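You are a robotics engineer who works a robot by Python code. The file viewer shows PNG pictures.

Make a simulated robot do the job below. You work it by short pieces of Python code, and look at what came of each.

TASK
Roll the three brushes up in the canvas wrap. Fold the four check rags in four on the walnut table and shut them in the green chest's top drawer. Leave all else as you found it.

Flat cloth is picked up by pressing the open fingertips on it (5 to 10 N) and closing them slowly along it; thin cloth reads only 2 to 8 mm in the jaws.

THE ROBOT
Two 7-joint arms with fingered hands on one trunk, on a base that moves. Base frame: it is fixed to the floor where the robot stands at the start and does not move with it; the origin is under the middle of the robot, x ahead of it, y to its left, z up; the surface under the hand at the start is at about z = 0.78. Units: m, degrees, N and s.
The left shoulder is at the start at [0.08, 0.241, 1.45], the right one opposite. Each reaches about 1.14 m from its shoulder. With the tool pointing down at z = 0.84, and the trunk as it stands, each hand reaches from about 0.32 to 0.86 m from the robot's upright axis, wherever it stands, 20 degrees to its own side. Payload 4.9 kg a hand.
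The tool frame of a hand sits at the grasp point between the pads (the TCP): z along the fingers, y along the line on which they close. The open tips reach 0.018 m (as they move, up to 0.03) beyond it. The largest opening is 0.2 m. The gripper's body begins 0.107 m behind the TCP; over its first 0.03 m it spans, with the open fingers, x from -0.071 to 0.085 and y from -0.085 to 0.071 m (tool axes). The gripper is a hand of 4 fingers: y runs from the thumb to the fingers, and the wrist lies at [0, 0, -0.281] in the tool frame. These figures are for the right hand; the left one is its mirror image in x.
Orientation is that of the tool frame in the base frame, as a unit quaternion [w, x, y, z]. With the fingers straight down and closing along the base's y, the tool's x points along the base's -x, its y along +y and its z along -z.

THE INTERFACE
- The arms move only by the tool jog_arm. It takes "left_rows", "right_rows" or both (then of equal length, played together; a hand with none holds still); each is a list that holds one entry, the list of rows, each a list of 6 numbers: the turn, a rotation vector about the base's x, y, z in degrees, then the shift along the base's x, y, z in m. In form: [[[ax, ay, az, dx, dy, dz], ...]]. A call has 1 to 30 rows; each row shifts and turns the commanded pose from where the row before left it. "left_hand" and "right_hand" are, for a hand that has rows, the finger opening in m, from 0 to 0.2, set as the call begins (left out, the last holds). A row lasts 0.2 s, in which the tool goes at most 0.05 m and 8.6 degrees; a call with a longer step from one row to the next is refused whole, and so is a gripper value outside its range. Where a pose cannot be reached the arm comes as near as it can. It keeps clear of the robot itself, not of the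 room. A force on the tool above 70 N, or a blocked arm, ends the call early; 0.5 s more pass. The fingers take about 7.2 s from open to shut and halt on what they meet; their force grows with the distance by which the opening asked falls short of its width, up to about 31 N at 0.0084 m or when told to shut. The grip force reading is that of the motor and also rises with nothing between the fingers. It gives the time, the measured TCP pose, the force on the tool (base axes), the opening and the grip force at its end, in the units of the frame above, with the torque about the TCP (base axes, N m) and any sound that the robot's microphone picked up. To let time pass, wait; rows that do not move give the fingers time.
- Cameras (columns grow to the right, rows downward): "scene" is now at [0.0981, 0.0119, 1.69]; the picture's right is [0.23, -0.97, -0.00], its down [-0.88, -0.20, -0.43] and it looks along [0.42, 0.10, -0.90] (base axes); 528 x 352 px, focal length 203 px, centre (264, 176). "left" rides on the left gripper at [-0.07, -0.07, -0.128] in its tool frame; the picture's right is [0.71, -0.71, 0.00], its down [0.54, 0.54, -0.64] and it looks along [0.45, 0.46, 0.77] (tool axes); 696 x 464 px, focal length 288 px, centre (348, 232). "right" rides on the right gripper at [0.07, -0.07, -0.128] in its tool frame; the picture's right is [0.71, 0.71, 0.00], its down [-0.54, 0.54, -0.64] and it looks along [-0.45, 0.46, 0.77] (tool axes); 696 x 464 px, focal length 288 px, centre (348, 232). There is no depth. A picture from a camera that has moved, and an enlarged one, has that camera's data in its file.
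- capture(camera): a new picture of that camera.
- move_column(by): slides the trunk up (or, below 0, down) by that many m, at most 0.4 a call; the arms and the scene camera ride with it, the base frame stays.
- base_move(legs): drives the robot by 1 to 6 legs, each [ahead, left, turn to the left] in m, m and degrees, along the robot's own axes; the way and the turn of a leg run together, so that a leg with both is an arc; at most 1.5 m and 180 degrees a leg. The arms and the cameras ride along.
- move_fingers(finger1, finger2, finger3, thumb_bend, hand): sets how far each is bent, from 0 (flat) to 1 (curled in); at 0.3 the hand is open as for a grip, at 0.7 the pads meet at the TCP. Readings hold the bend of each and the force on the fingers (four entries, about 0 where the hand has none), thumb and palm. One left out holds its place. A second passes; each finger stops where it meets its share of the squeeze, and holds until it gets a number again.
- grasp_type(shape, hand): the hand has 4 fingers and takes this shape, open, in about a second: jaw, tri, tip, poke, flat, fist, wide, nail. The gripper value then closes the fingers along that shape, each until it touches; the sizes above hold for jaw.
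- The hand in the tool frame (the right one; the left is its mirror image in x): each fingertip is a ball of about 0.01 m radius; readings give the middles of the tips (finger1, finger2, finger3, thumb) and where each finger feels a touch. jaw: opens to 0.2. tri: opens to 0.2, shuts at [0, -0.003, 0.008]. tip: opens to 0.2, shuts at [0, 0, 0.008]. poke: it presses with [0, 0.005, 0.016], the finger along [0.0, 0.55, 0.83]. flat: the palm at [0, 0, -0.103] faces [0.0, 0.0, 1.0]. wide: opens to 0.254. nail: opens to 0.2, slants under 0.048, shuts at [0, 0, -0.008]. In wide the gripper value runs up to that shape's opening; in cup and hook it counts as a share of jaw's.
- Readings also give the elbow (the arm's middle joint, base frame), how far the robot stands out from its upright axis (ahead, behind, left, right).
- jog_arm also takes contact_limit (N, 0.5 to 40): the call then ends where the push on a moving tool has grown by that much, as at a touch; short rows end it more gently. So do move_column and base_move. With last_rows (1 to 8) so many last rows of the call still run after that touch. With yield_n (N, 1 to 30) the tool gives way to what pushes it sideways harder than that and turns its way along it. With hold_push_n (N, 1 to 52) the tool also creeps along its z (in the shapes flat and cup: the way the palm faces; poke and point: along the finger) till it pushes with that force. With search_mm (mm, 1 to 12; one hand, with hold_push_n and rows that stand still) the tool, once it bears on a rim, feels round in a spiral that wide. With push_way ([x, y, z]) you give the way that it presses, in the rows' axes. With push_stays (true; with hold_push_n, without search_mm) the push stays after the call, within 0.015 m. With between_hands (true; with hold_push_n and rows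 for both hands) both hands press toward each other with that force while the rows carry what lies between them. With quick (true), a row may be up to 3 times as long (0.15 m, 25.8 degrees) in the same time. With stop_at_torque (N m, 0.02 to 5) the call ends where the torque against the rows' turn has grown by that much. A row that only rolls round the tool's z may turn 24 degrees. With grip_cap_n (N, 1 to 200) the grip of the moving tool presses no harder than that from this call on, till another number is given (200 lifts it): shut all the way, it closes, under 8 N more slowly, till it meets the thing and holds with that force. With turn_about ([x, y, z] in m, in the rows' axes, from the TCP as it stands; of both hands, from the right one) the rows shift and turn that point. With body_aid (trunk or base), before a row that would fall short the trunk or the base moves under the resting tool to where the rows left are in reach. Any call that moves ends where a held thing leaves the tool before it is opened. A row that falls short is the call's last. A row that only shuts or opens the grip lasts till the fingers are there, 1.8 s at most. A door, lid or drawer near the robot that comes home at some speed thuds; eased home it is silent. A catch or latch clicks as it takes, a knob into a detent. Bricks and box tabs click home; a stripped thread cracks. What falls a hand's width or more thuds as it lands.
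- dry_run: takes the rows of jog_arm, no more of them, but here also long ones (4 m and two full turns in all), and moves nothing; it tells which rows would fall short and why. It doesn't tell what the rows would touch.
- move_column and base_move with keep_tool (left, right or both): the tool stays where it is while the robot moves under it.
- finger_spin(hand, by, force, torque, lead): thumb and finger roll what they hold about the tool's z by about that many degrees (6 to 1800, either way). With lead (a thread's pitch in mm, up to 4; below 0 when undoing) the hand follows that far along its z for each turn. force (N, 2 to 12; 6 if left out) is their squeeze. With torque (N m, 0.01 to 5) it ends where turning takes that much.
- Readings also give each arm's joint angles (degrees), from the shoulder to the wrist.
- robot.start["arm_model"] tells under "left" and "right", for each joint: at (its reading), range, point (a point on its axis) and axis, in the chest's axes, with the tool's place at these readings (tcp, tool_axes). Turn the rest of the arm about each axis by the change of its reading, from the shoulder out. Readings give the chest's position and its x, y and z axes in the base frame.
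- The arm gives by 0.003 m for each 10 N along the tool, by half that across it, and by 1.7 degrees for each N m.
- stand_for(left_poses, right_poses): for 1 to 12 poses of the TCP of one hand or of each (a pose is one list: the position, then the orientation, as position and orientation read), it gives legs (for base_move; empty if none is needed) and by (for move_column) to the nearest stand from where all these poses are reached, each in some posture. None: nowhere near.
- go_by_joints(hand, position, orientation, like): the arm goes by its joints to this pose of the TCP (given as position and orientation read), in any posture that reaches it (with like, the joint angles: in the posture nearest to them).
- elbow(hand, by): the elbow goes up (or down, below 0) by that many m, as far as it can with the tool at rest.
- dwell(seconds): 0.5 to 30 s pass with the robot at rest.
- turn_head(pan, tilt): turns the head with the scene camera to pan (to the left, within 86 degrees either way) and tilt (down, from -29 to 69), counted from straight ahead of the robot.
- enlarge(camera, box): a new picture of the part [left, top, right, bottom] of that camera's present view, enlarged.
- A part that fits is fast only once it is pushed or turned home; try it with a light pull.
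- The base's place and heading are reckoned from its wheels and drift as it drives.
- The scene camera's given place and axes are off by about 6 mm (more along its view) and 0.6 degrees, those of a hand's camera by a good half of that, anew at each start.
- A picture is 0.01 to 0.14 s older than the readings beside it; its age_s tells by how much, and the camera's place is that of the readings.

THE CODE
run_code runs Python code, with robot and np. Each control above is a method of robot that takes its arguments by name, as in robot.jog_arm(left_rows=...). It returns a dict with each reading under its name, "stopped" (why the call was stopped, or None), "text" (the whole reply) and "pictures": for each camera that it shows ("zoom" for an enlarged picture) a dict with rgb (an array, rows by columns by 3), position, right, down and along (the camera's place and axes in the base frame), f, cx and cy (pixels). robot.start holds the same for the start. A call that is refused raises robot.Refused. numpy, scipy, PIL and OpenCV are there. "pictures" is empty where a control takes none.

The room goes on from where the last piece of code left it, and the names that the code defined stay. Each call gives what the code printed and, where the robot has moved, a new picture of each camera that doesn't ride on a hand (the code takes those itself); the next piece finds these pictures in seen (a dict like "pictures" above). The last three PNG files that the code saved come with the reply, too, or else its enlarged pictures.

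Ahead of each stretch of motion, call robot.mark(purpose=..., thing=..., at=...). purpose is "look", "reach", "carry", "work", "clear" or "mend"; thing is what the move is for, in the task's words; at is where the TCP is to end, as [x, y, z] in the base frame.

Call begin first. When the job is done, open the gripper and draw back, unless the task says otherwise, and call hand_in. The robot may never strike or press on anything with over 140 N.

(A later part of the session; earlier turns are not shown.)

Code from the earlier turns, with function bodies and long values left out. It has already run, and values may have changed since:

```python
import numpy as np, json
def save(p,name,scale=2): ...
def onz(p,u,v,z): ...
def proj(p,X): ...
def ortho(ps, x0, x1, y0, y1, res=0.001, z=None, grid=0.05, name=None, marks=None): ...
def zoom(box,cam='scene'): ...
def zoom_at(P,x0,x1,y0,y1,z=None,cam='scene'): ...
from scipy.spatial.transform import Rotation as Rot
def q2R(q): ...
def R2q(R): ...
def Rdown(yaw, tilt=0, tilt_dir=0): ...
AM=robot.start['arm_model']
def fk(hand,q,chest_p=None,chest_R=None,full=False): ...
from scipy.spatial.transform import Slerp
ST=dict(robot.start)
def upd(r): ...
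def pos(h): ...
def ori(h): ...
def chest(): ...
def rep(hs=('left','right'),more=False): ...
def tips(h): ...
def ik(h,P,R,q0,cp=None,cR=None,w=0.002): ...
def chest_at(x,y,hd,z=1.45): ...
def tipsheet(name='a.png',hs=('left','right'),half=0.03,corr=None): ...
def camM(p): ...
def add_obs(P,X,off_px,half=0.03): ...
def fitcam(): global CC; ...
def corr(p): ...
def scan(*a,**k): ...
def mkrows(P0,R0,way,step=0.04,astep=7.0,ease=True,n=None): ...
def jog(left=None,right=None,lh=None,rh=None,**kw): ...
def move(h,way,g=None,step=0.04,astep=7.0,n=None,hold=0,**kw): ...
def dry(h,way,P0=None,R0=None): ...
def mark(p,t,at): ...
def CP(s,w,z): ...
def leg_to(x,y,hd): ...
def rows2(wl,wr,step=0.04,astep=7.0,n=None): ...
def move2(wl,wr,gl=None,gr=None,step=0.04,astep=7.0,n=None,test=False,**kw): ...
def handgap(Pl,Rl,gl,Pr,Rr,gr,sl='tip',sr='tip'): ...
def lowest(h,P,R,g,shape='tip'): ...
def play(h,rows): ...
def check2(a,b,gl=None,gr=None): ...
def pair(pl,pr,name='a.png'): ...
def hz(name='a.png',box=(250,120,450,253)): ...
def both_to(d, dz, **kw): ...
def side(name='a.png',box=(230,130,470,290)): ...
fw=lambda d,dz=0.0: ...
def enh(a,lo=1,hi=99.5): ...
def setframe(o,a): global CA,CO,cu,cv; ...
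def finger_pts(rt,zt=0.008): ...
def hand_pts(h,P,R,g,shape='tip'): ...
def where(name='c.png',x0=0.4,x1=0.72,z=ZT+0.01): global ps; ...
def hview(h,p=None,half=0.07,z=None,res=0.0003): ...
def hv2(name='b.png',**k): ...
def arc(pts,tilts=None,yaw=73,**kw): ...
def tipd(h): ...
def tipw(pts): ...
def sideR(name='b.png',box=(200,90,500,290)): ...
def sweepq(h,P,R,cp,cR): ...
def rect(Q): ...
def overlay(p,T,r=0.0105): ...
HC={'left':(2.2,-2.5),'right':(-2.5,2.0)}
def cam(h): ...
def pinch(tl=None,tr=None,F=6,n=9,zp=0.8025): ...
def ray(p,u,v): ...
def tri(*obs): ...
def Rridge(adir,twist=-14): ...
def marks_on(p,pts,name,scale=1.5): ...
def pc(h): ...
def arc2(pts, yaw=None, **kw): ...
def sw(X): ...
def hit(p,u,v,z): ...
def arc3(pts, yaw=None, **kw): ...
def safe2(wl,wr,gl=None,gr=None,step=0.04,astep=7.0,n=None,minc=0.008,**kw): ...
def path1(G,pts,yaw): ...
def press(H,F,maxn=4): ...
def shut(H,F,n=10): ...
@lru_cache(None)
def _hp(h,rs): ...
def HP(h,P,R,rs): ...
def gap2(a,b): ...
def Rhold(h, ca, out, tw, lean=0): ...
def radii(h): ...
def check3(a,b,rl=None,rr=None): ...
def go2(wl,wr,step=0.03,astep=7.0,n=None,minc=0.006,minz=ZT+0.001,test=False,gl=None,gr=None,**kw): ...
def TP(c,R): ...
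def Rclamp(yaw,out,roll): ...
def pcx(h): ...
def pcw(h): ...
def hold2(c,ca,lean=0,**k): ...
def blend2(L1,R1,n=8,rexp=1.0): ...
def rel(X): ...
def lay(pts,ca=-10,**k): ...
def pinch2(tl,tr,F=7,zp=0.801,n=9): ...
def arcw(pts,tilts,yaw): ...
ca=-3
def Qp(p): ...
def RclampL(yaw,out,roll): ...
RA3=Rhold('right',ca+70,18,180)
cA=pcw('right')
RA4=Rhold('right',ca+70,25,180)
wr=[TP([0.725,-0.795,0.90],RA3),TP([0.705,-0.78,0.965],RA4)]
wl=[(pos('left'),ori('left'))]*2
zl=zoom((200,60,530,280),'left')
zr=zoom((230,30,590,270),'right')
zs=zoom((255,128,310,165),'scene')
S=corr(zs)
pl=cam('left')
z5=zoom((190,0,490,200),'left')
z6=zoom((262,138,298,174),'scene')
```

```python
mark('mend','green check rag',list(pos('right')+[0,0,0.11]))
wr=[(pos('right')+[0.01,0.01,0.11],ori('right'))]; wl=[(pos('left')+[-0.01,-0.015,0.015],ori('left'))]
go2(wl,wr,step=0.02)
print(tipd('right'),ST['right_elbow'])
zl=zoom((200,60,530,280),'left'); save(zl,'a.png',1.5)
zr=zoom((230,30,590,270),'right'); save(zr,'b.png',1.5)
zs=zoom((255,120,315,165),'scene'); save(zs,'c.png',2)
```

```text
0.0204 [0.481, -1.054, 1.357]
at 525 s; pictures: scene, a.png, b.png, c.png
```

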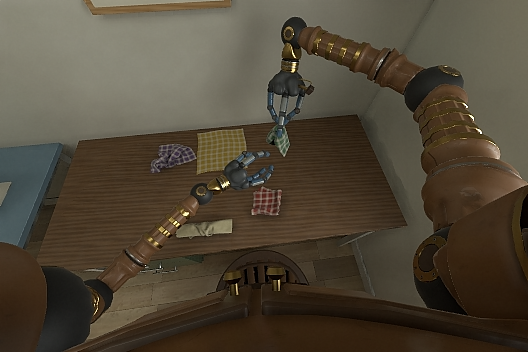

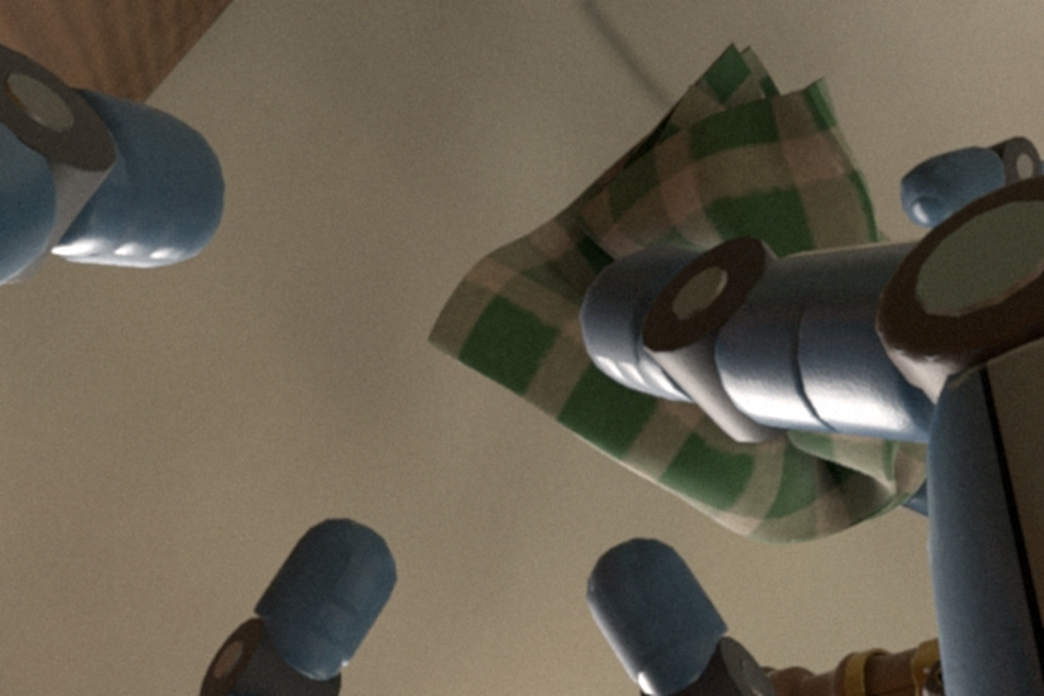

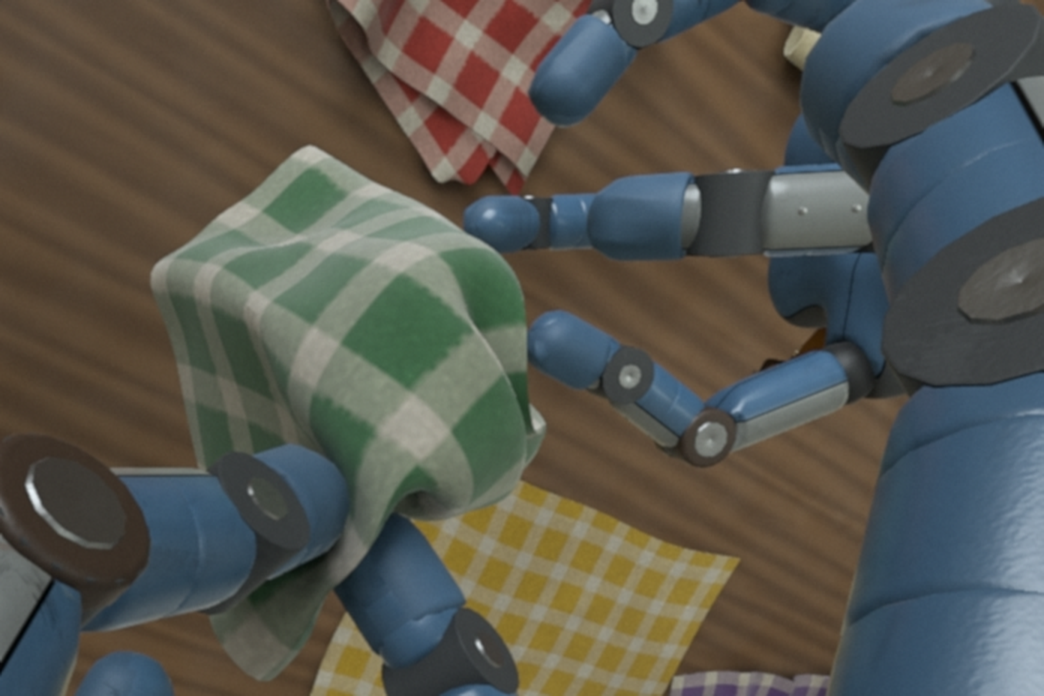

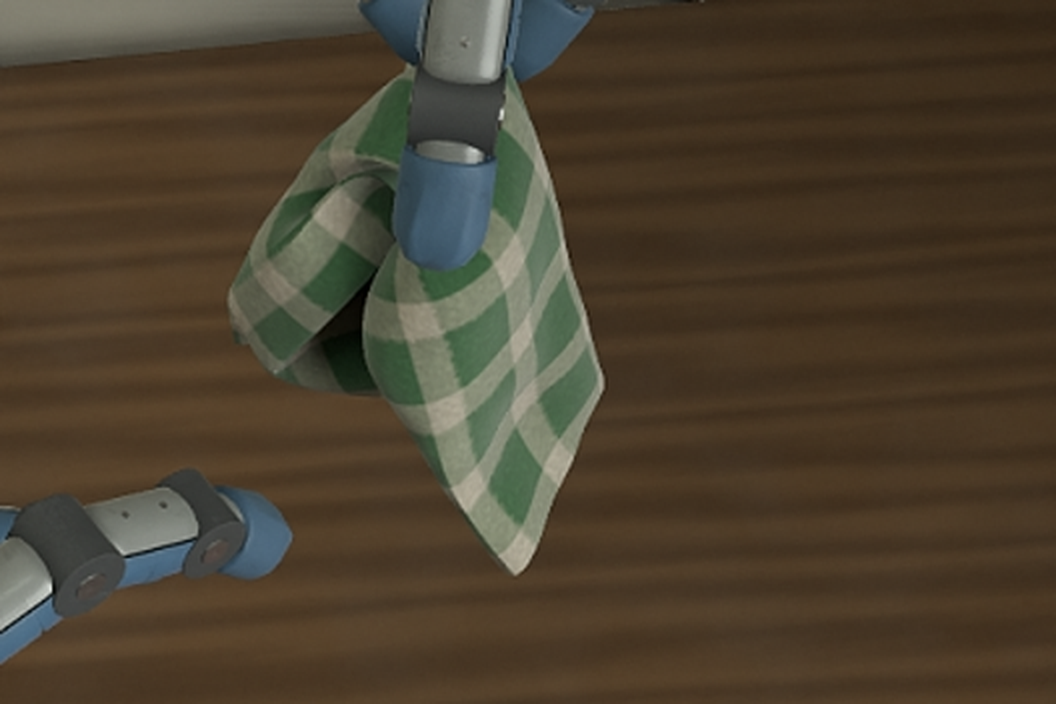

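```python
pl=cam('left'); pr=cam('right'); pair(pl,pr,'a.png')
ps=corr(robot.capture(camera='scene')['pictures']['scene']); save(ps,'b.png',2.5)
print(ST['left_position'],ST['right_position'],pcw('left'),pcw('right'))
print(ST['left_joint_angles'] if 'left_joint_angles' in ST else [k for k in ST])
```

```text
[0.6179, -0.6741, 0.9631] [0.7181, -0.7713, 1.0825] [ 0.62034523 -0.68166013  0.96201472] [ 0.71529131 -0.76842363  1.07661271]
['stopped', 'text', 'clock', 'left_position', 'left_orientation', 'left_contact_force', 'left_wrist_torque', 'left_finger_gap', 'left_finger_force', 'left_shape', 'left_bend', 'left_finger forces', 'left_fingertips', 'left_joint angles', 'left_elbow', 'right_position', 'right_orientation', 'right_contact_force', 'right_wrist_torque', 'right_finger_gap', 'right_finger_force', 'right_shape', 'right_bend', 'right_finger forces', 'right_fingertips', 'right_joint angles', 'right_elbow', 'trunk travel left (down, up)', 'robot x, y, heading', 'stands out', 'chest position', 'chest axes', 'head pan, tilt', 'pictures', 'arm_model', "left joints allow a turn about the tool's z of", 'left_touch', 'stopped in row 8 (left hand)', 'left_mean force', 'right_mean force', "right joints allow a turn about the tool's z of", 'right_touch', 'stopped in row 5 (left hand)', 'stopped in row 3 (left hand)']
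at 525 s; pictures: a.png, b.png
```

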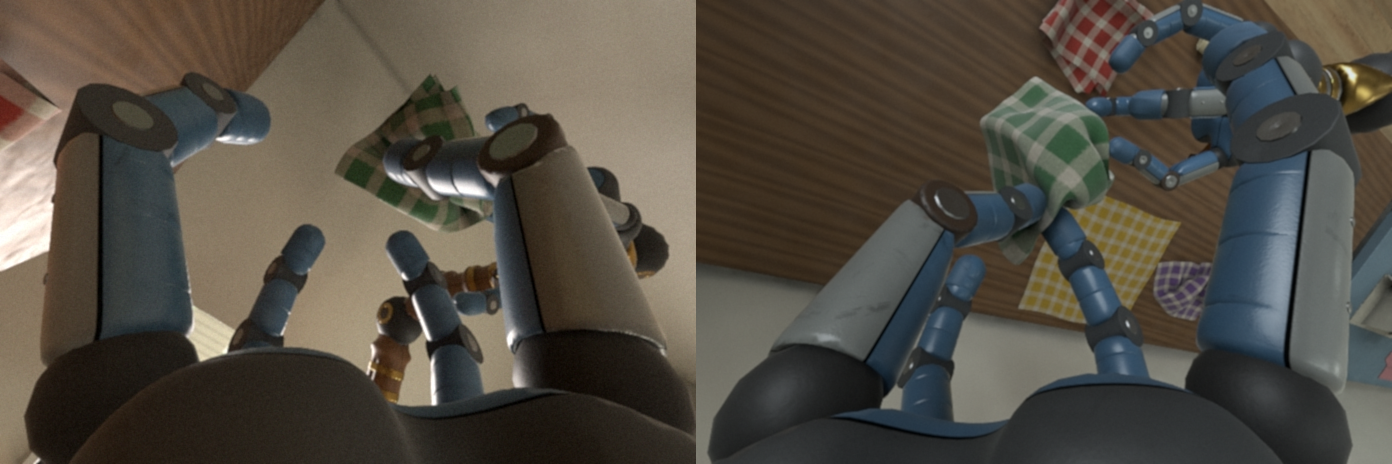

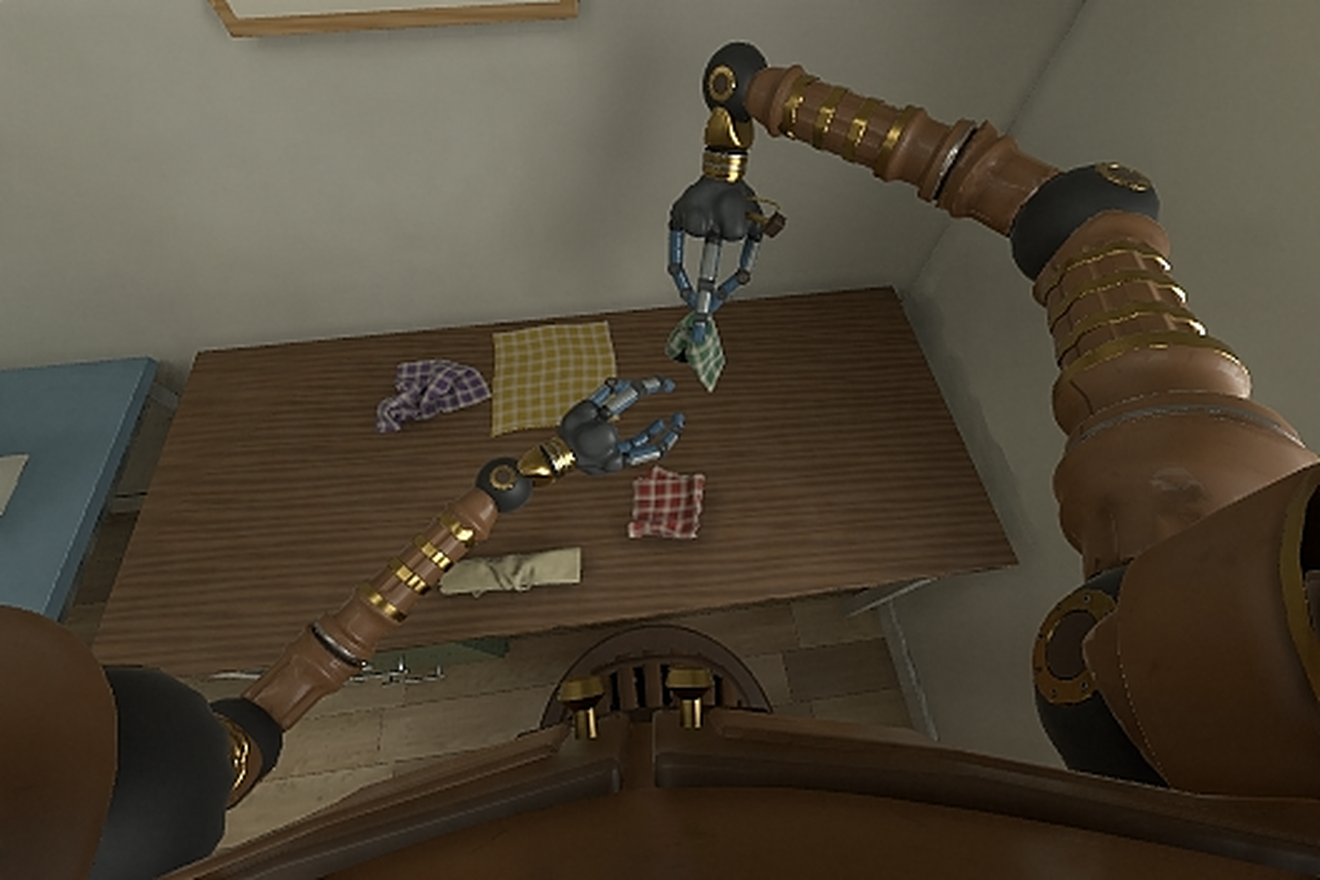

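```python
zl=zoom((290,50,560,250),'left'); zr=zoom((240,50,480,270),'right'); zs=corr(zoom((250,115,310,165),'scene'))
for z,n in ((zl,'a.png'),(zr,'b.png'),(zs,'c.png')):
    print(z['rgb'].shape,z['f'],z['cx'],z['cy']); save(z,n,1.6 if n!='c.png' else 2)
rep(more=True); print(HC)
```

```text
(464, 696, 3) 668.4 169.4 422.2
(464, 696, 3) 607.7 322.7 383.9
(352, 528, 3) 1428.0 151.4 429.4
t 524.7 stopped None base [0.0822, -0.5483, -7.9] chest z 1.4492
  left [0.6179, -0.6741, 0.9631] z [ 0.37 -0.92 -0.12] y [-0.93 -0.37  0.  ] F [-1.3, -2.3, -3.3] gap 0.0623 grip 0.3 ff [0.0, 0.0, 0.0, 0.0, 0.0, 0.0] q [92.7, 32.8, -132.1, 110.2, 99.7, -17.5, -167.6]
    tips [[-0.0669, -0.0001, 0.0084], [0.0001, 0.0372, 0.0078], [0.0445, -0.0005, 0.0084], [-0.0003, -0.0361, 0.0082]] bend [0.47, 0.59, 0.56, 0.59] T [-0.62, 0.04, 0.75] elbow [0.239, -0.107, 1.059]
  right [0.7181, -0.7713, 1.0825] z [-0.39  0.16 -0.91] y [0.39 0.92 0.  ] F [0.8, -0.7, -1.3] gap 0.0949 grip 0.1 ff [0.1, 0.0, 0.0, 0.0, 0.0, 0.1] q [32.8, 78.1, -89.3, 81.1, 100.3, -99.6, -25.0]
    tips [[0.1101, 0.0002, 0.0081], [0.0018, 0.0117, 0.0067], [-0.068, 0.0001, 0.0089], [0.0, -0.0086, 0.0071]] bend [0.3, 0.7, 0.47, 0.69] T [0.0, 0.03, 0.02] elbow [0.481, -1.054, 1.357]
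{'left': (2.2, -2.5), 'right': (-2.5, 2.0)}
at 525 s; pictures: a.png, b.png, c.png
```

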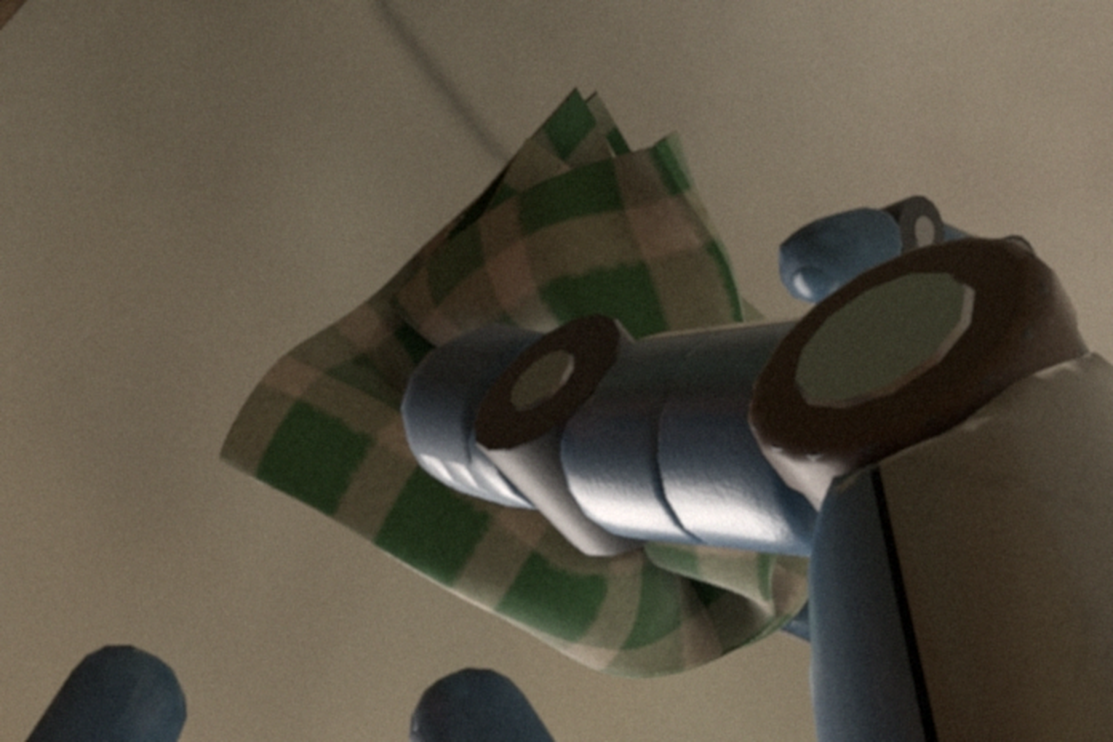

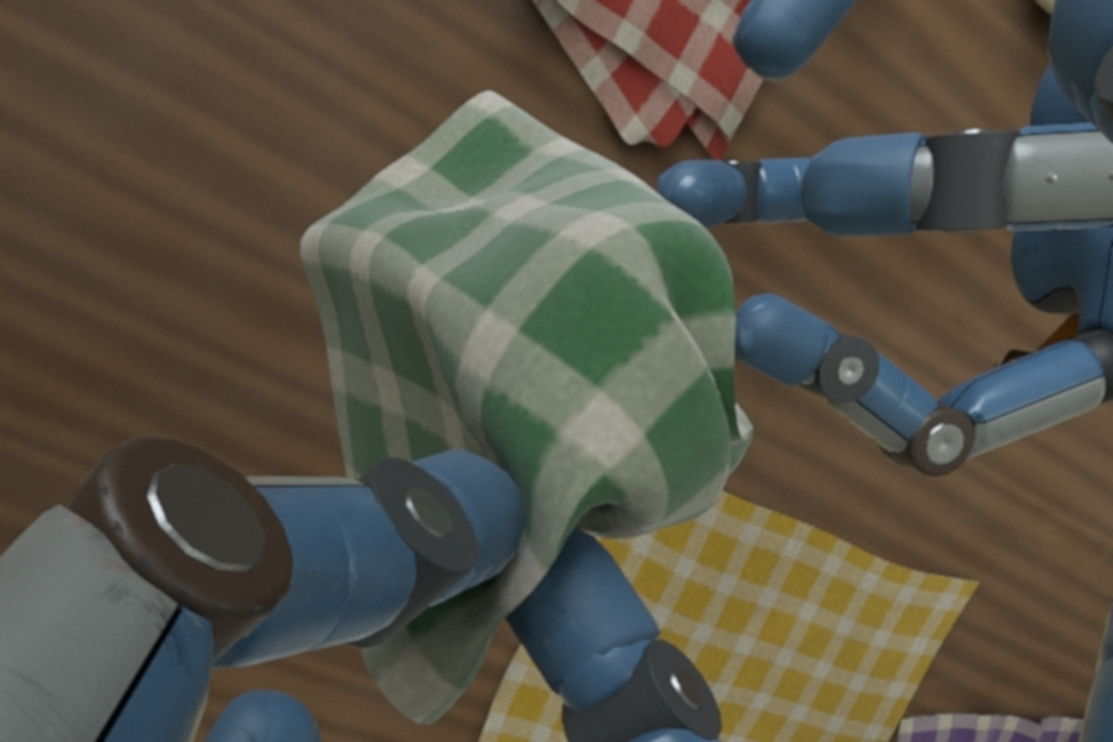

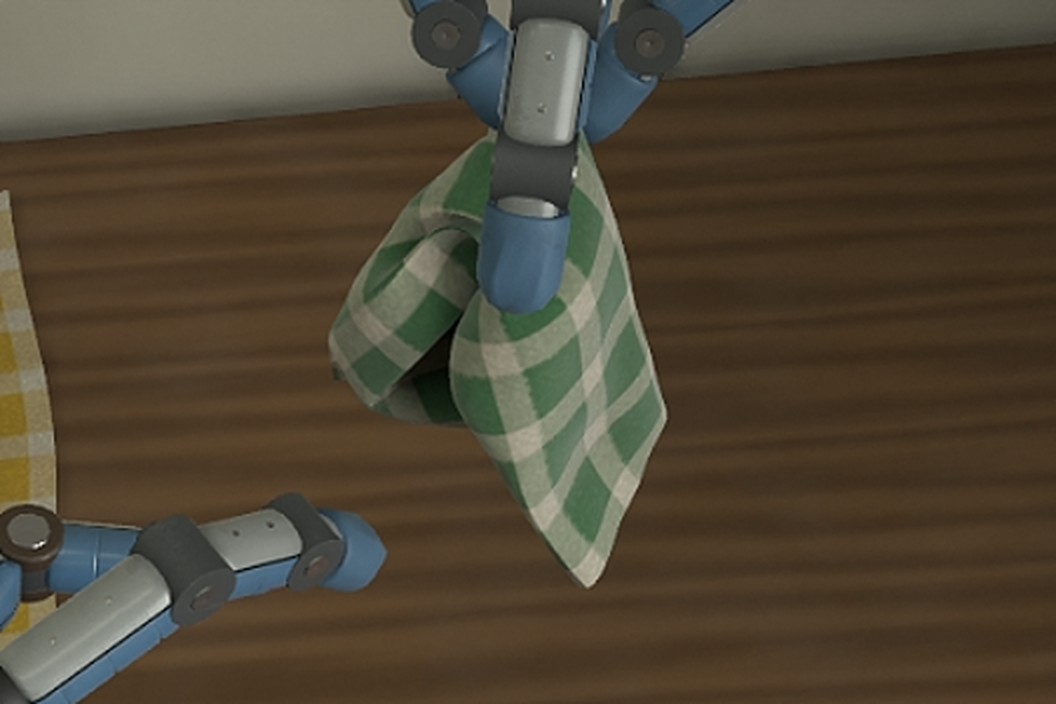

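```python
def hc(p,h):
    # add the hand-camera principal point correction to an enlarged picture
    q=dict(p); k=p['f']/288.0; q['cx']=p['cx']+HC[h][0]*k; q['cy']=p['cy']+HC[h][1]*k; return q
ZL,ZR=hc(zl,'left'),hc(zr,'right')
A=tri((ZL,222/1.6,455/1.6),(ZR,488/1.6,92/1.6),(zs,590/2,586/2)); print(A)
B=tri((ZR,302/1.6,245/1.6),(zs,665/2,415/2)); print(B)
print(proj(ZL,B[0])*1.6, proj(ZL,A[0])*1.6)
C=tri((ZL,577/1.6,90/1.6),(zs,335/2,378/2)); print(C, proj(ZR,C[0])*1.6)
C2=tri((ZL,675/1.6,133/1.6),(zs,330/2,340/2)); print(C2, proj(ZR,C2[0])*1.6)
print(proj(ZL,pcw('right'))*1.6)
```

```text
(array([ 0.6271, -0.7677,  0.9572]), [0.0017, 0.002, 0.0009])
(array([ 0.6764, -0.8042,  0.9673]), [0.0004, 0.0004])
[356.4250286  326.18929054] [216.8863344  460.46459584]
(array([ 0.7199, -0.712 ,  0.9511]), [0.0048, 0.0048]) [553.18554562 492.13754587]
(array([ 0.7257, -0.7102,  0.967 ]), [0.0024, 0.0024]) [570.20586539 524.94330691]
[777.06291983 525.08648382]
at 525 s; pictures: none, as the robot has not moved
```

```python
def plane(p,a,b,s):
    o,d1=ray(p,a[0]/s,a[1]/s); _,d2=ray(p,b[0]/s,b[1]/s); n=np.cross(d1,d2); return n/np.linalg.norm(n)
n1=plane(ZL,(222,455),(495,612),1.6); n2=plane(zs,(590,586),(487,445),2); n3=plane(ZR,(488,92),(660,195),1.6)
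for a,b in((n1,n2),(n1,n3),(n2,n3)):
    t=np.cross(a,b); t/=np.linalg.norm(t); t*=np.sign(t[2]); print(np.round(t,2))
U,S,Vt=np.linalg.svd(np.array([n1,n2,n3])); t=Vt[2]*np.sign(Vt[2][2]); print(t,S)
e=B[0]-A[0]; e/=np.linalg.norm(e); print(e,e@t); nrm=np.cross(e,t); nrm/=np.linalg.norm(nrm); print(nrm)
Pc=A[0]+0.025*t+0.018*e; print(Pc)
pts={'A':A[0],'Pc':Pc,'t6':A[0]+0.06*t,'t9':A[0]+0.09*t,'B':B[0]}
marks_on(ZL,pts,'a.png',1.6); marks_on(ZR,pts,'b.png',1.6); marks_on(zs,pts,'c.png',2)
print(tips('left'))
```

```text
[0.24 0.46 0.86]
[0.24 0.15 0.96]
[0.25 0.46 0.85]
[0.24312252 0.45673785 0.85573476] [1.44865726 0.94936236 0.01016061]
[ 0.79302379 -0.58712715  0.16246532] 0.0636659763535253
[-0.57780138 -0.64041829  0.5059743 ]
[ 0.64745249 -0.76684984  0.98151774]
[[ 0.61792616 -0.67417883  0.89567469]
 [ 0.58627665 -0.69517144  0.96229502]
 [ 0.62358404 -0.68671574  1.00622302]
 [ 0.65441381 -0.66814882  0.96173443]]
at 525 s; pictures: a.png, b.png, c.png
```

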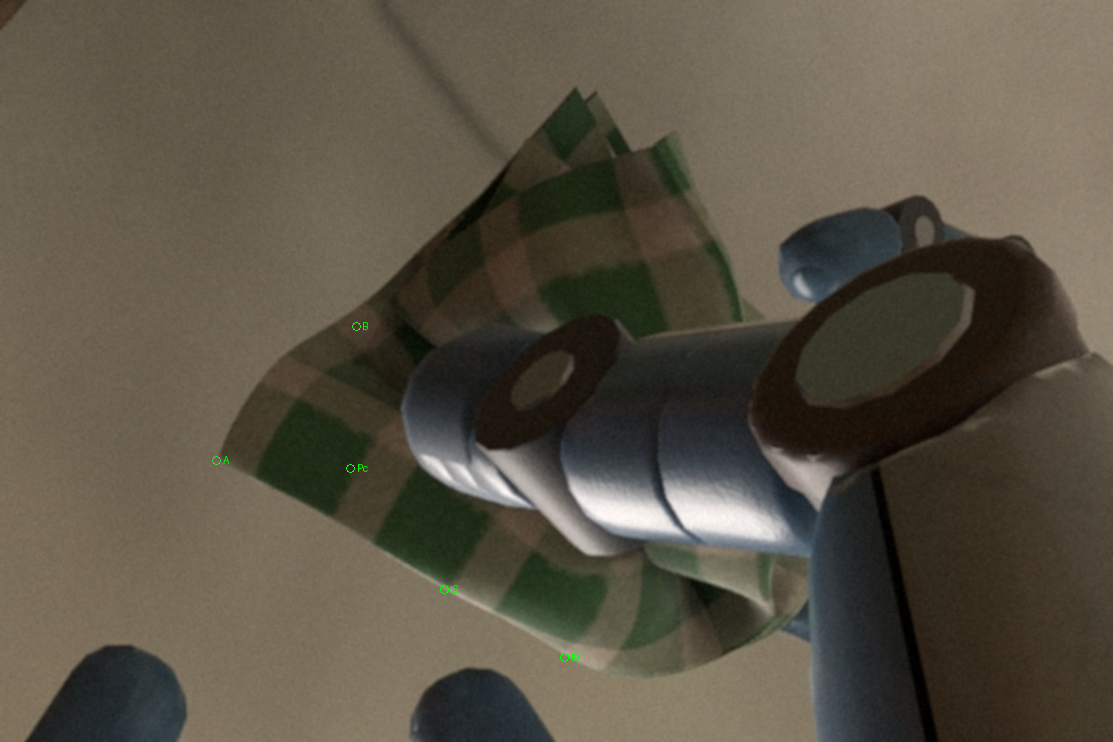

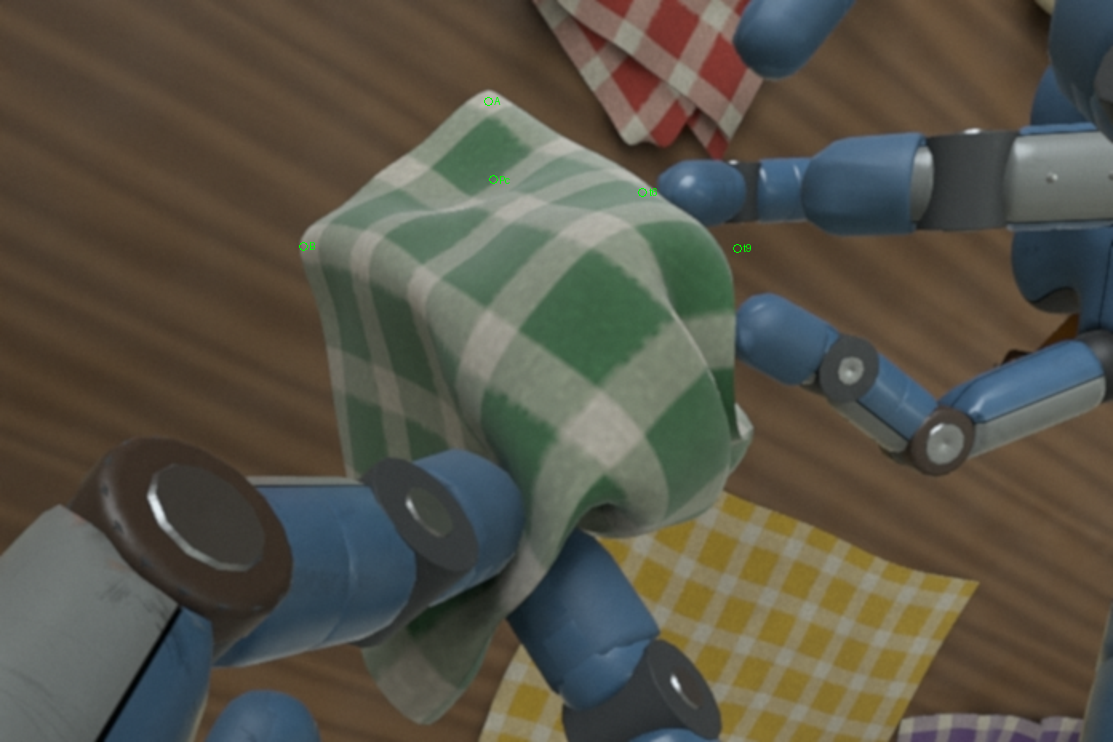

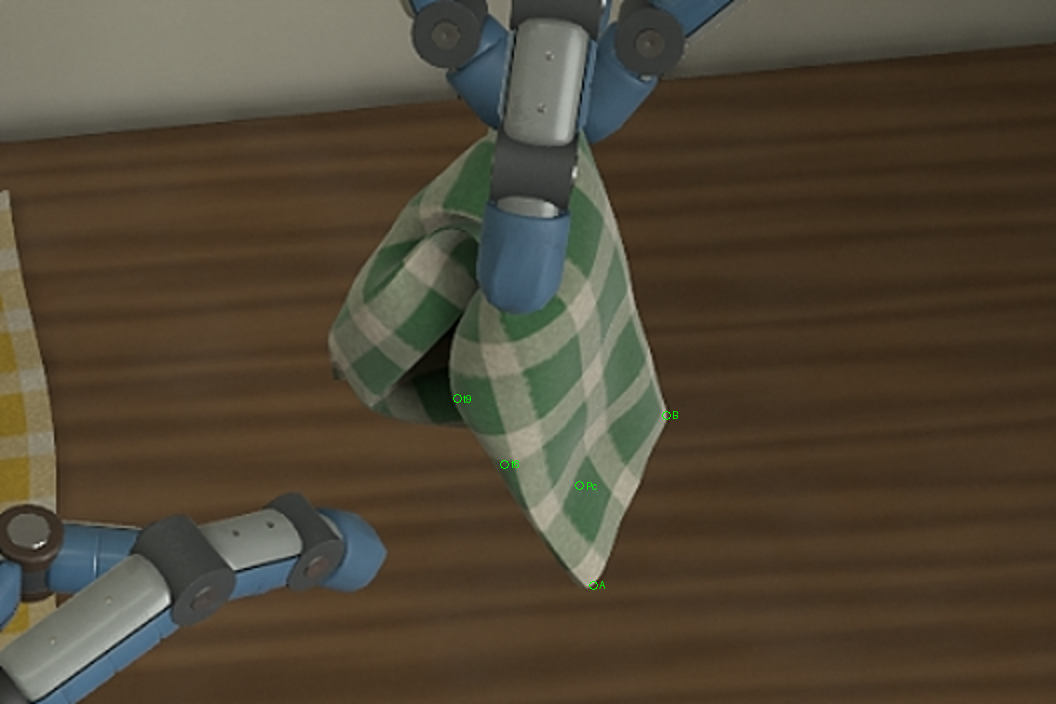

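```python
Rb=RclampL(46,86,0); zb=Rb.apply([0,0,1]); print(zb,Rb.apply([0,1,0]))
Pc=A[0]+0.027*t+0.016*e
wl=[TP(Pc-0.055*zb,RclampL(40,85,0)),TP(Pc,Rb)]
wr=[(pos('right'),ori('right'))]
mark('mend','green check rag',wl[-1][0])
r=go2(wl,wr,step=0.025,astep=6)
rep()
zl=zoom((230,90,500,290),'left'); zr=zoom((240,50,480,270),'right'); zs=corr(zoom((250,115,310,165),'scene'))
pair(zl,zr,'a.png'); save(zs,'b.png',2)
```

```text
[ 0.71758752 -0.69296622 -0.06975647] [-6.94658370e-01 -7.19339800e-01  1.11022302e-16]
t 528.0 stopped None base [0.0822, -0.5483, -7.9] chest z 1.4488
  left [0.6407, -0.7598, 0.9841] z [ 0.72 -0.69 -0.07] y [-0.7  -0.72 -0.  ] F [-2.0, -1.5, -1.9] gap 0.0623 grip 0.0 ff [0.0, 0.1, 0.0, 0.0, 0.0, 0.1] q [49.8, 41.7, -129.0, 109.9, 119.1, 46.5, -172.8]
  right [0.7183, -0.7717, 1.0826] z [-0.39  0.16 -0.91] y [ 0.39  0.92 -0.  ] F [2.1, -1.2, -1.4] gap 0.0949 grip 0.1 ff [0.1, 0.0, 0.0, 0.0, 0.0, 0.0] q [32.8, 78.1, -89.2, 81.2, 100.3, -99.6, -24.9]
at 528 s; pictures: scene, a.png, b.png
```

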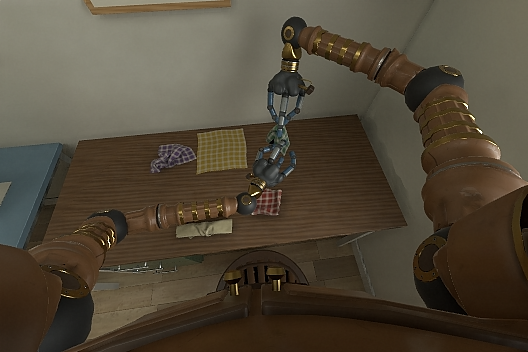

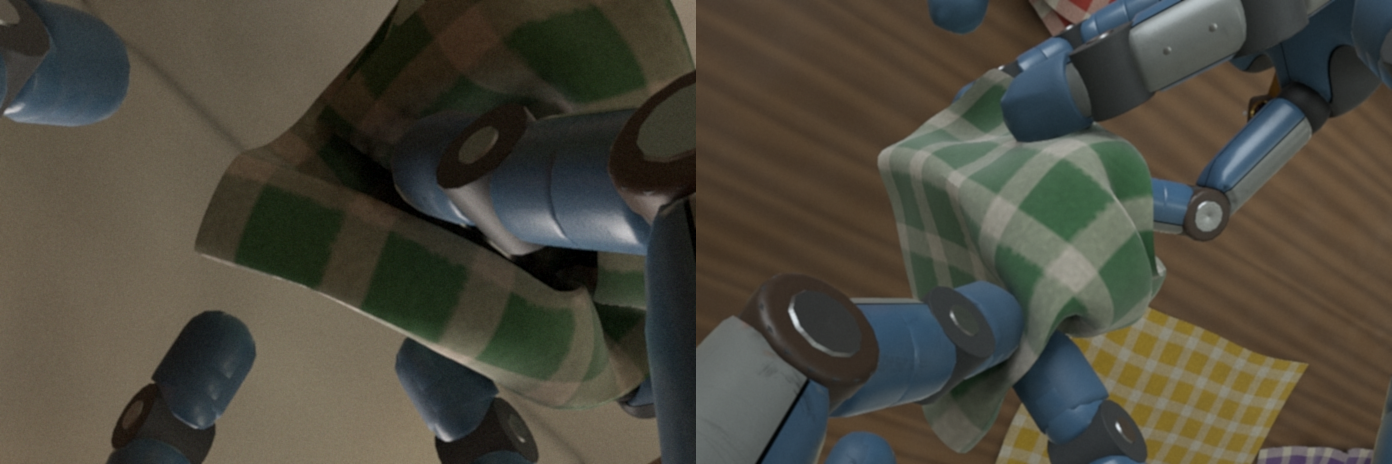

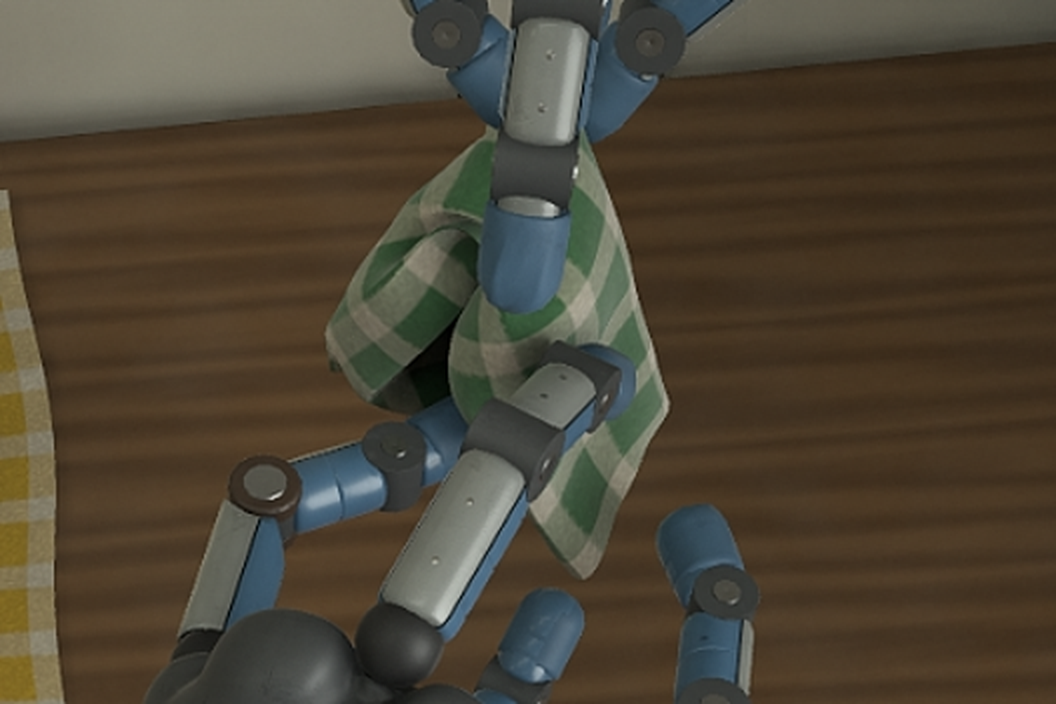

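```python
mark('mend','green check rag',pos('left'))
upd(robot.move_fingers(hand='left',finger2=0.76,thumb_bend=0.76))
rep('left',True); print(tipd('left'))
zl=zoom((230,90,500,290),'left'); zr=zoom((240,50,480,270),'right'); zs=corr(zoom((250,115,310,165),'scene'))
pair(zl,zr,'a.png'); save(zs,'b.png',2)
```

```text
t 529.4 stopped None base [0.0822, -0.5483, -7.9] chest z 1.4488
  left [0.6408, -0.7597, 0.984] z [ 0.72 -0.69 -0.07] y [-0.7  -0.72 -0.  ] F [-1.8, -1.3, -1.9] gap 0.0527 grip 0.0 ff [0.1, 0.1, 0.1, 0.0, 0.0, 0.0] q [49.8, 41.7, -129.0, 109.9, 119.1, 46.5, -172.8]
    tips [[-0.0669, -0.0001, 0.0084], [-0.0002, 0.0159, 0.0079], [0.0445, -0.0005, 0.0084], [-0.0007, -0.004, 0.0037]] bend [0.47, 0.68, 0.56, 0.74] T [-0.38, 0.11, 0.74] elbow [0.417, -0.16, 1.098]
0.0203
at 529 s; pictures: scene, a.png, b.png
```

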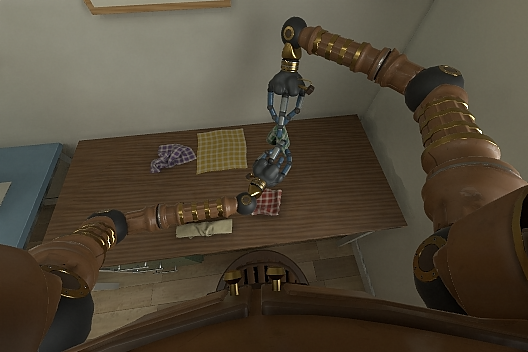

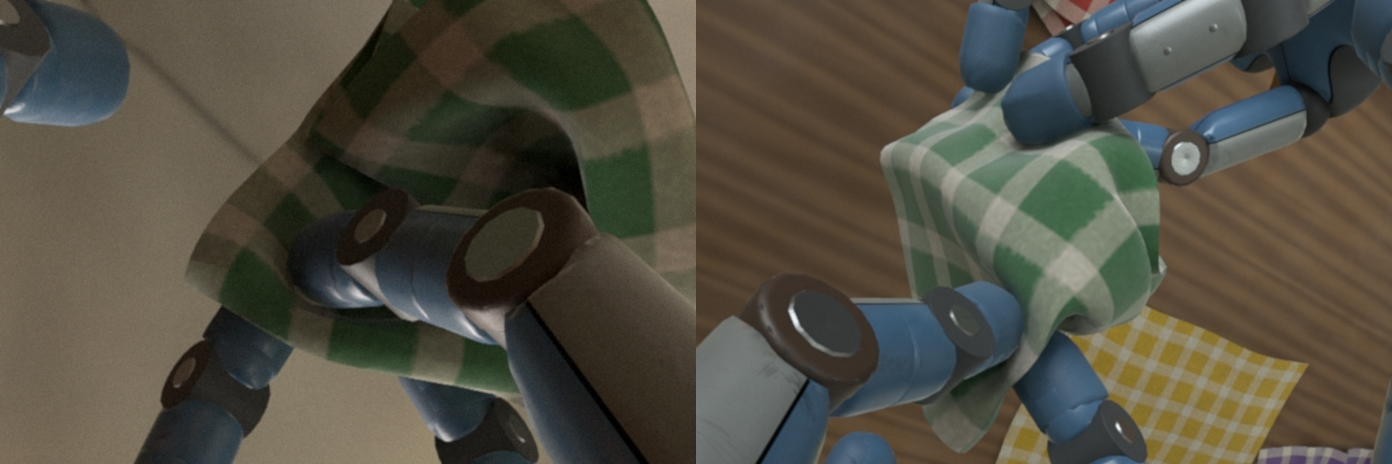

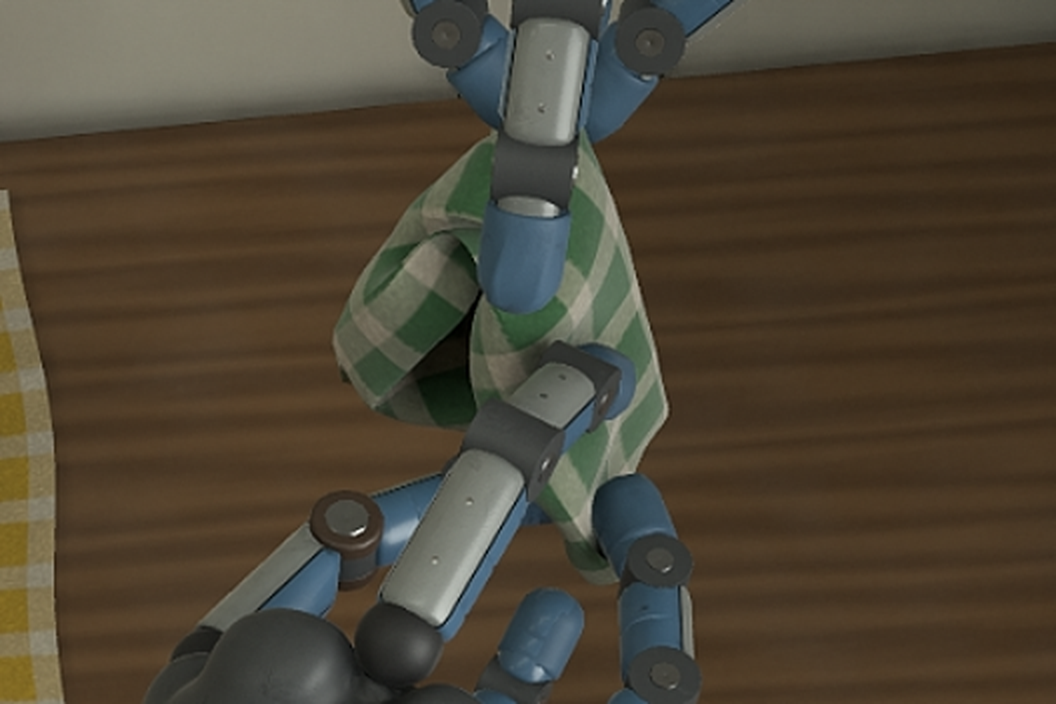

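```python
OL,OR=pcx('left'),pcx('right')
def HPz(h,c,R): return (np.array(c,float)-R.apply(OL if h=='left' else OR),R)
L1=HPz('left',(0.645,-0.665,1.105),Rhold('left',25,30,0)); R1=HPz('right',(0.70,-0.775,1.085),Rhold('right',60,32,180))
wl,wr=blend2(L1,R1,8)
go2(wl,wr,test=True)
qr=ST['right_joint angles']; ql=ST['left_joint angles']
print(ik('left',*L1,ql))
for nm,R in (('std',Rclamp(0,85,0)),('std-10',Rclamp(-10,80,0)),('round',Rhold('right',0,85,180))):
    P,R=TP((0.64,-0.76,0.97),R)
    # follow the path by small steps
    q=np.array(qr); s=Slerp([0,1],Rot.concatenate([ori('right'),R]))
    for t_ in np.linspace(0.1,1,10):
        q,ep,ea=ik('right',pos('right')*(1-t_)+P*t_,s(t_),q)
    print(nm,q,ep,ea, dry('right',[(P,R)])[:200])
print(AM['right']['range'])
```

```text
NOT MOVED 11 [0.033 0.028 0.02  0.014 0.011 0.012 0.016 0.021 0.023 0.024 0.025] 0.893 left hand would fall short: row 7, 8, 10 (row 7: joint 3, 5 at its end (1 is at the shoulder); short by 0.019 m and 7.0 degrees; another posture of the arm reaches the last pose; with body_aid the robot looks for a place from which the rows are in reach)
left fingertips at the last pose, as now bent (base frame): [[0.626, -0.612, 1.069], [0.637, -0.67, 1.103], [0.667, -0.7, 1.124], [0.654, -0.661, 1.106]]
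right fingertips at the last pose, as now bent (base frame): [[0.618, -0.73, 1.142], [0.704, -0.765, 1.086], [0.749, -0.805, 1.047], [0.695, -0.784, 1.085]]
(array([  16.6,  123.5, -144. ,  123.4,  163.5,   10.7, -131.1]), 0.02702509279618028, 7.985412637168792)
std [  34.9   14.5  -21.7   82.1   90.2 -110.6 -171.5] 0.022157890130219373 5.585691290889534 right hand would fall short: row 1 (row 1: joint 7 at its end (1 is at the shoulder); short by 0.007 m and 8.0 degrees; another posture of the arm reaches the last pose; with body_aid the robot looks 
std-10 [  63.6   13.   -53.4   90.1   90.3  -98.4 -171.5] 0.008718154011404394 2.5518983628188336 every row is in reach
right fingertips at the last pose, as now bent (base frame): [[0.637, -0.779, 0.862], [0.628, -0.759, 0.968], [0.642, -0.747, 1.037], [0.649, -0.762, 0.97]]
round [ 66.5  38.2 -87.7  75.5 124.8 -84.5  -9.6] 2.1089522525831124e-06 0.0004468193366175836 every row is in reach
right fingertips at the last pose, as now bent (base frame): [[0.64, -0.75, 1.08], [0.652, -0.761, 0.972], [0.64, -0.765, 0.902], [0.631, -0.761, 0.97]]
[[-107.0, 107.0], [-66.0, 124.0], [-147.0, 147.0], [2.0, 147.0], [-164.0, 164.0], [-115.0, 115.0], [-172.0, 172.0]]
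at 530 s; pictures: scene
```

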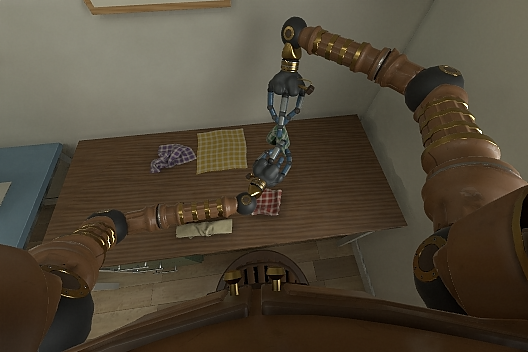

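```python
def wayp(lst):
    wl=[];wr=[]
    for cl,Rl,cr,Rr in lst:
        wl.append(HPz('left',cl,Rl)); wr.append(HPz('right',cr,Rr))
    return wl,wr
print(pcw('left'),pcw('right'))
lst=[((0.645,-0.73,0.99),Rhold('left',28,78,0),(0.705,-0.78,1.075),Rhold('right',64,27,180)),
     ((0.645,-0.69,1.02),Rhold('left',14,60,0),(0.69,-0.785,1.065),Rhold('right',55,32,180)),
     ((0.645,-0.665,1.075),Rhold('left',8,42,0),(0.675,-0.775,1.06),Rhold('right',42,40,180)),
     ((0.645,-0.665,1.125),Rhold('left',5,28,0),(0.665,-0.76,1.065),Rhold('right',30,50,180))]
print([round(float(np.linalg.norm(np.array(l[0])-l[2])),3) for l in lst])
wl,wr=wayp(lst)
go2(wl,wr,test=True)
```

```text
[ 0.64080359 -0.76797615  0.98313376] [ 0.71558631 -0.76882654  1.07661367]
[0.115, 0.114, 0.115, 0.114]
NOT MOVED 13 [ 0.035  0.036  0.038  0.039  0.035  0.031  0.029  0.022  0.016  0.011
  0.    -0.005 -0.008] 0.8888 left hand would fall short: row 12, 13 (row 12: joint 2, 5 at its end (1 is at the shoulder); short by 0.015 m and 4.0 degrees; another posture of the arm reaches the last pose; with body_aid the robot looks for a place from which the rows are in reach)
left fingertips at the last pose, as now bent (base frame): [[0.646, -0.607, 1.091], [0.636, -0.667, 1.122], [0.654, -0.706, 1.143], [0.655, -0.664, 1.126]]
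right fingertips at the last pose, as now bent (base frame): [[0.628, -0.699, 1.148], [0.674, -0.754, 1.066], [0.685, -0.797, 1.011], [0.656, -0.766, 1.064]]
at 530 s; pictures: scene
```

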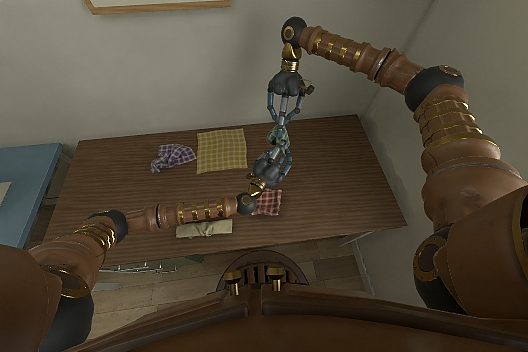

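```python
def trace(h,way,q=None,n=4,P0=None,R0=None,show=True,cp=None,cR=None):
    q=np.array(ST[h+'_joint angles']) if q is None else np.array(q); P0=pos(h) if P0 is None else P0; R0=ori(h) if R0 is None else R0
    for P,R in way:
        s=Slerp([0,1],Rot.concatenate([R0,R]))
        for t_ in np.linspace(0,1,n+1)[1:]:
            q,ep,ea=ik(h,P0*(1-t_)+np.array(P)*t_,s(t_),q,cp,cR)
        if show: print(h,np.round(P,3),q,round(ep,4),round(ea,1))
        P0,R0=np.array(P),R
    return q
trace('left',wl)
print(AM['left']['range']); print(ST['trunk travel left (down, up)'])
for q0 in ([80,50,-100,90,90,-80,-90],[40,70,-90,80,-90,80,0],[60,60,-60,80,0,-90,0]):
    print(ik('left',*wl[-1],q0))
print(robot.start['left_joint angles'], robot.start['left_position'])
```

```text
left [ 0.648 -0.722  0.992] [  50.4   59.4 -128.9  113.7  127.7   26.9 -166.3] 0.0 0.0
left [ 0.65  -0.684  1.023] [  40.    88.  -130.6  119.1  149.    16.8 -163.5] 0.0 0.0
left [ 0.65  -0.661  1.08 ] [  26.9  114.7 -135.9  122.4  163.5    7.5 -155.2] 0.0 0.0
left [ 0.651 -0.662  1.13 ] [  24.2  122.9 -128.5  120.3  107.4  -15.5  -90.4] 0.0 0.0
[[-107.0, 107.0], [-66.0, 124.0], [-147.0, 147.0], [2.0, 147.0], [-164.0, 164.0], [-115.0, 115.0], [-172.0, 172.0]]
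[-0.467, 0.373]
(array([ 40.1,  68.2, -85.3, 120.3,  73. , -76.7, -90.1]), 7.646039417754111e-06, 0.0018614743721176719)
(array([  38.9,   60.1,  -79.4,  120.3, -110.9,   85. ,   87.1]), 2.152727146711088e-05, 0.0063927756035902185)
(array([ 37.9,  56.2, -76.2, 120.3,  67.1, -89. , -94.5]), 1.354567180010873e-05, 0.006570000343443154)
[-69.8, 42.8, 104.1, 113.6, -41.7, -98.0, 43.7] [0.5287, 0.2554, 0.8607]
at 530 s; pictures: none, as the robot has not moved
```

```python
def dtest(h,way,step=0.03,astep=7):
    a=mkrows(pos(h),ori(h),way,step,astep); t=robot.dry_run(**{h+'_rows':[a[:30]]})['text']; return len(a),t[:170].split('\n')[0]
fin=HPz('left',(0.645,-0.655,1.17),Rhold('left',5,14,0))
for c1,f1,o1,c2,f2,o2 in [((0.635,-0.70,0.985),24,83,(0.635,-0.665,1.0),12,62),((0.635,-0.69,0.985),18,83,(0.635,-0.655,1.0),5,62),((0.635,-0.68,0.98),15,80,(0.635,-0.65,0.99),0,60),((0.66,-0.68,0.98),15,80,(0.66,-0.65,0.99),0,60),((0.66,-0.68,0.98),10,75,(0.66,-0.65,0.99),-8,55)]:
    w=[HPz('left',c1,Rhold('left',f1,o1,0)),HPz('left',c2,Rhold('left',f2,o2,0)),HPz('left',(c2[0],-0.655,1.06),Rhold('left',3,35,0)),fin]
    print(dtest('left',w)); 
trace('left',w)
```

```text
(17, 'every row is in reach')
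(18, 'every row is in reach')
(18, 'every row is in reach')
(18, 'left hand would fall short: row 14 (row 14: joint 2, 3 at its end (1 is at the shoulder); short by 0.008 m and 2.0 degrees; another posture of the arm reaches the last po')
(19, 'left hand would fall short: row 15 (row 15: joint 2, 3 at its end (1 is at the shoulder); short by 0.007 m and 1.0 degrees; another posture of the arm reaches the last po')
left [ 0.665 -0.674  0.982] [  63.1   52.5 -117.2  105.4  119.2  -16.1 -167. ] 0.0 0.0
left [ 0.667 -0.646  0.994] [  48.6   74.8 -116.1  104.   120.3  -27.9 -155.6] 0.0 0.0
left [ 0.666 -0.652  1.065] [  22.4  116.9 -138.8  117.1  127.1   -1.8 -119.1] 0.0 0.0
left [ 0.651 -0.654  1.176] [  24.   123.5 -117.8  116.1  114.2  -39.8  -91.7] 0.0 0.0
at 530 s; pictures: scene
```

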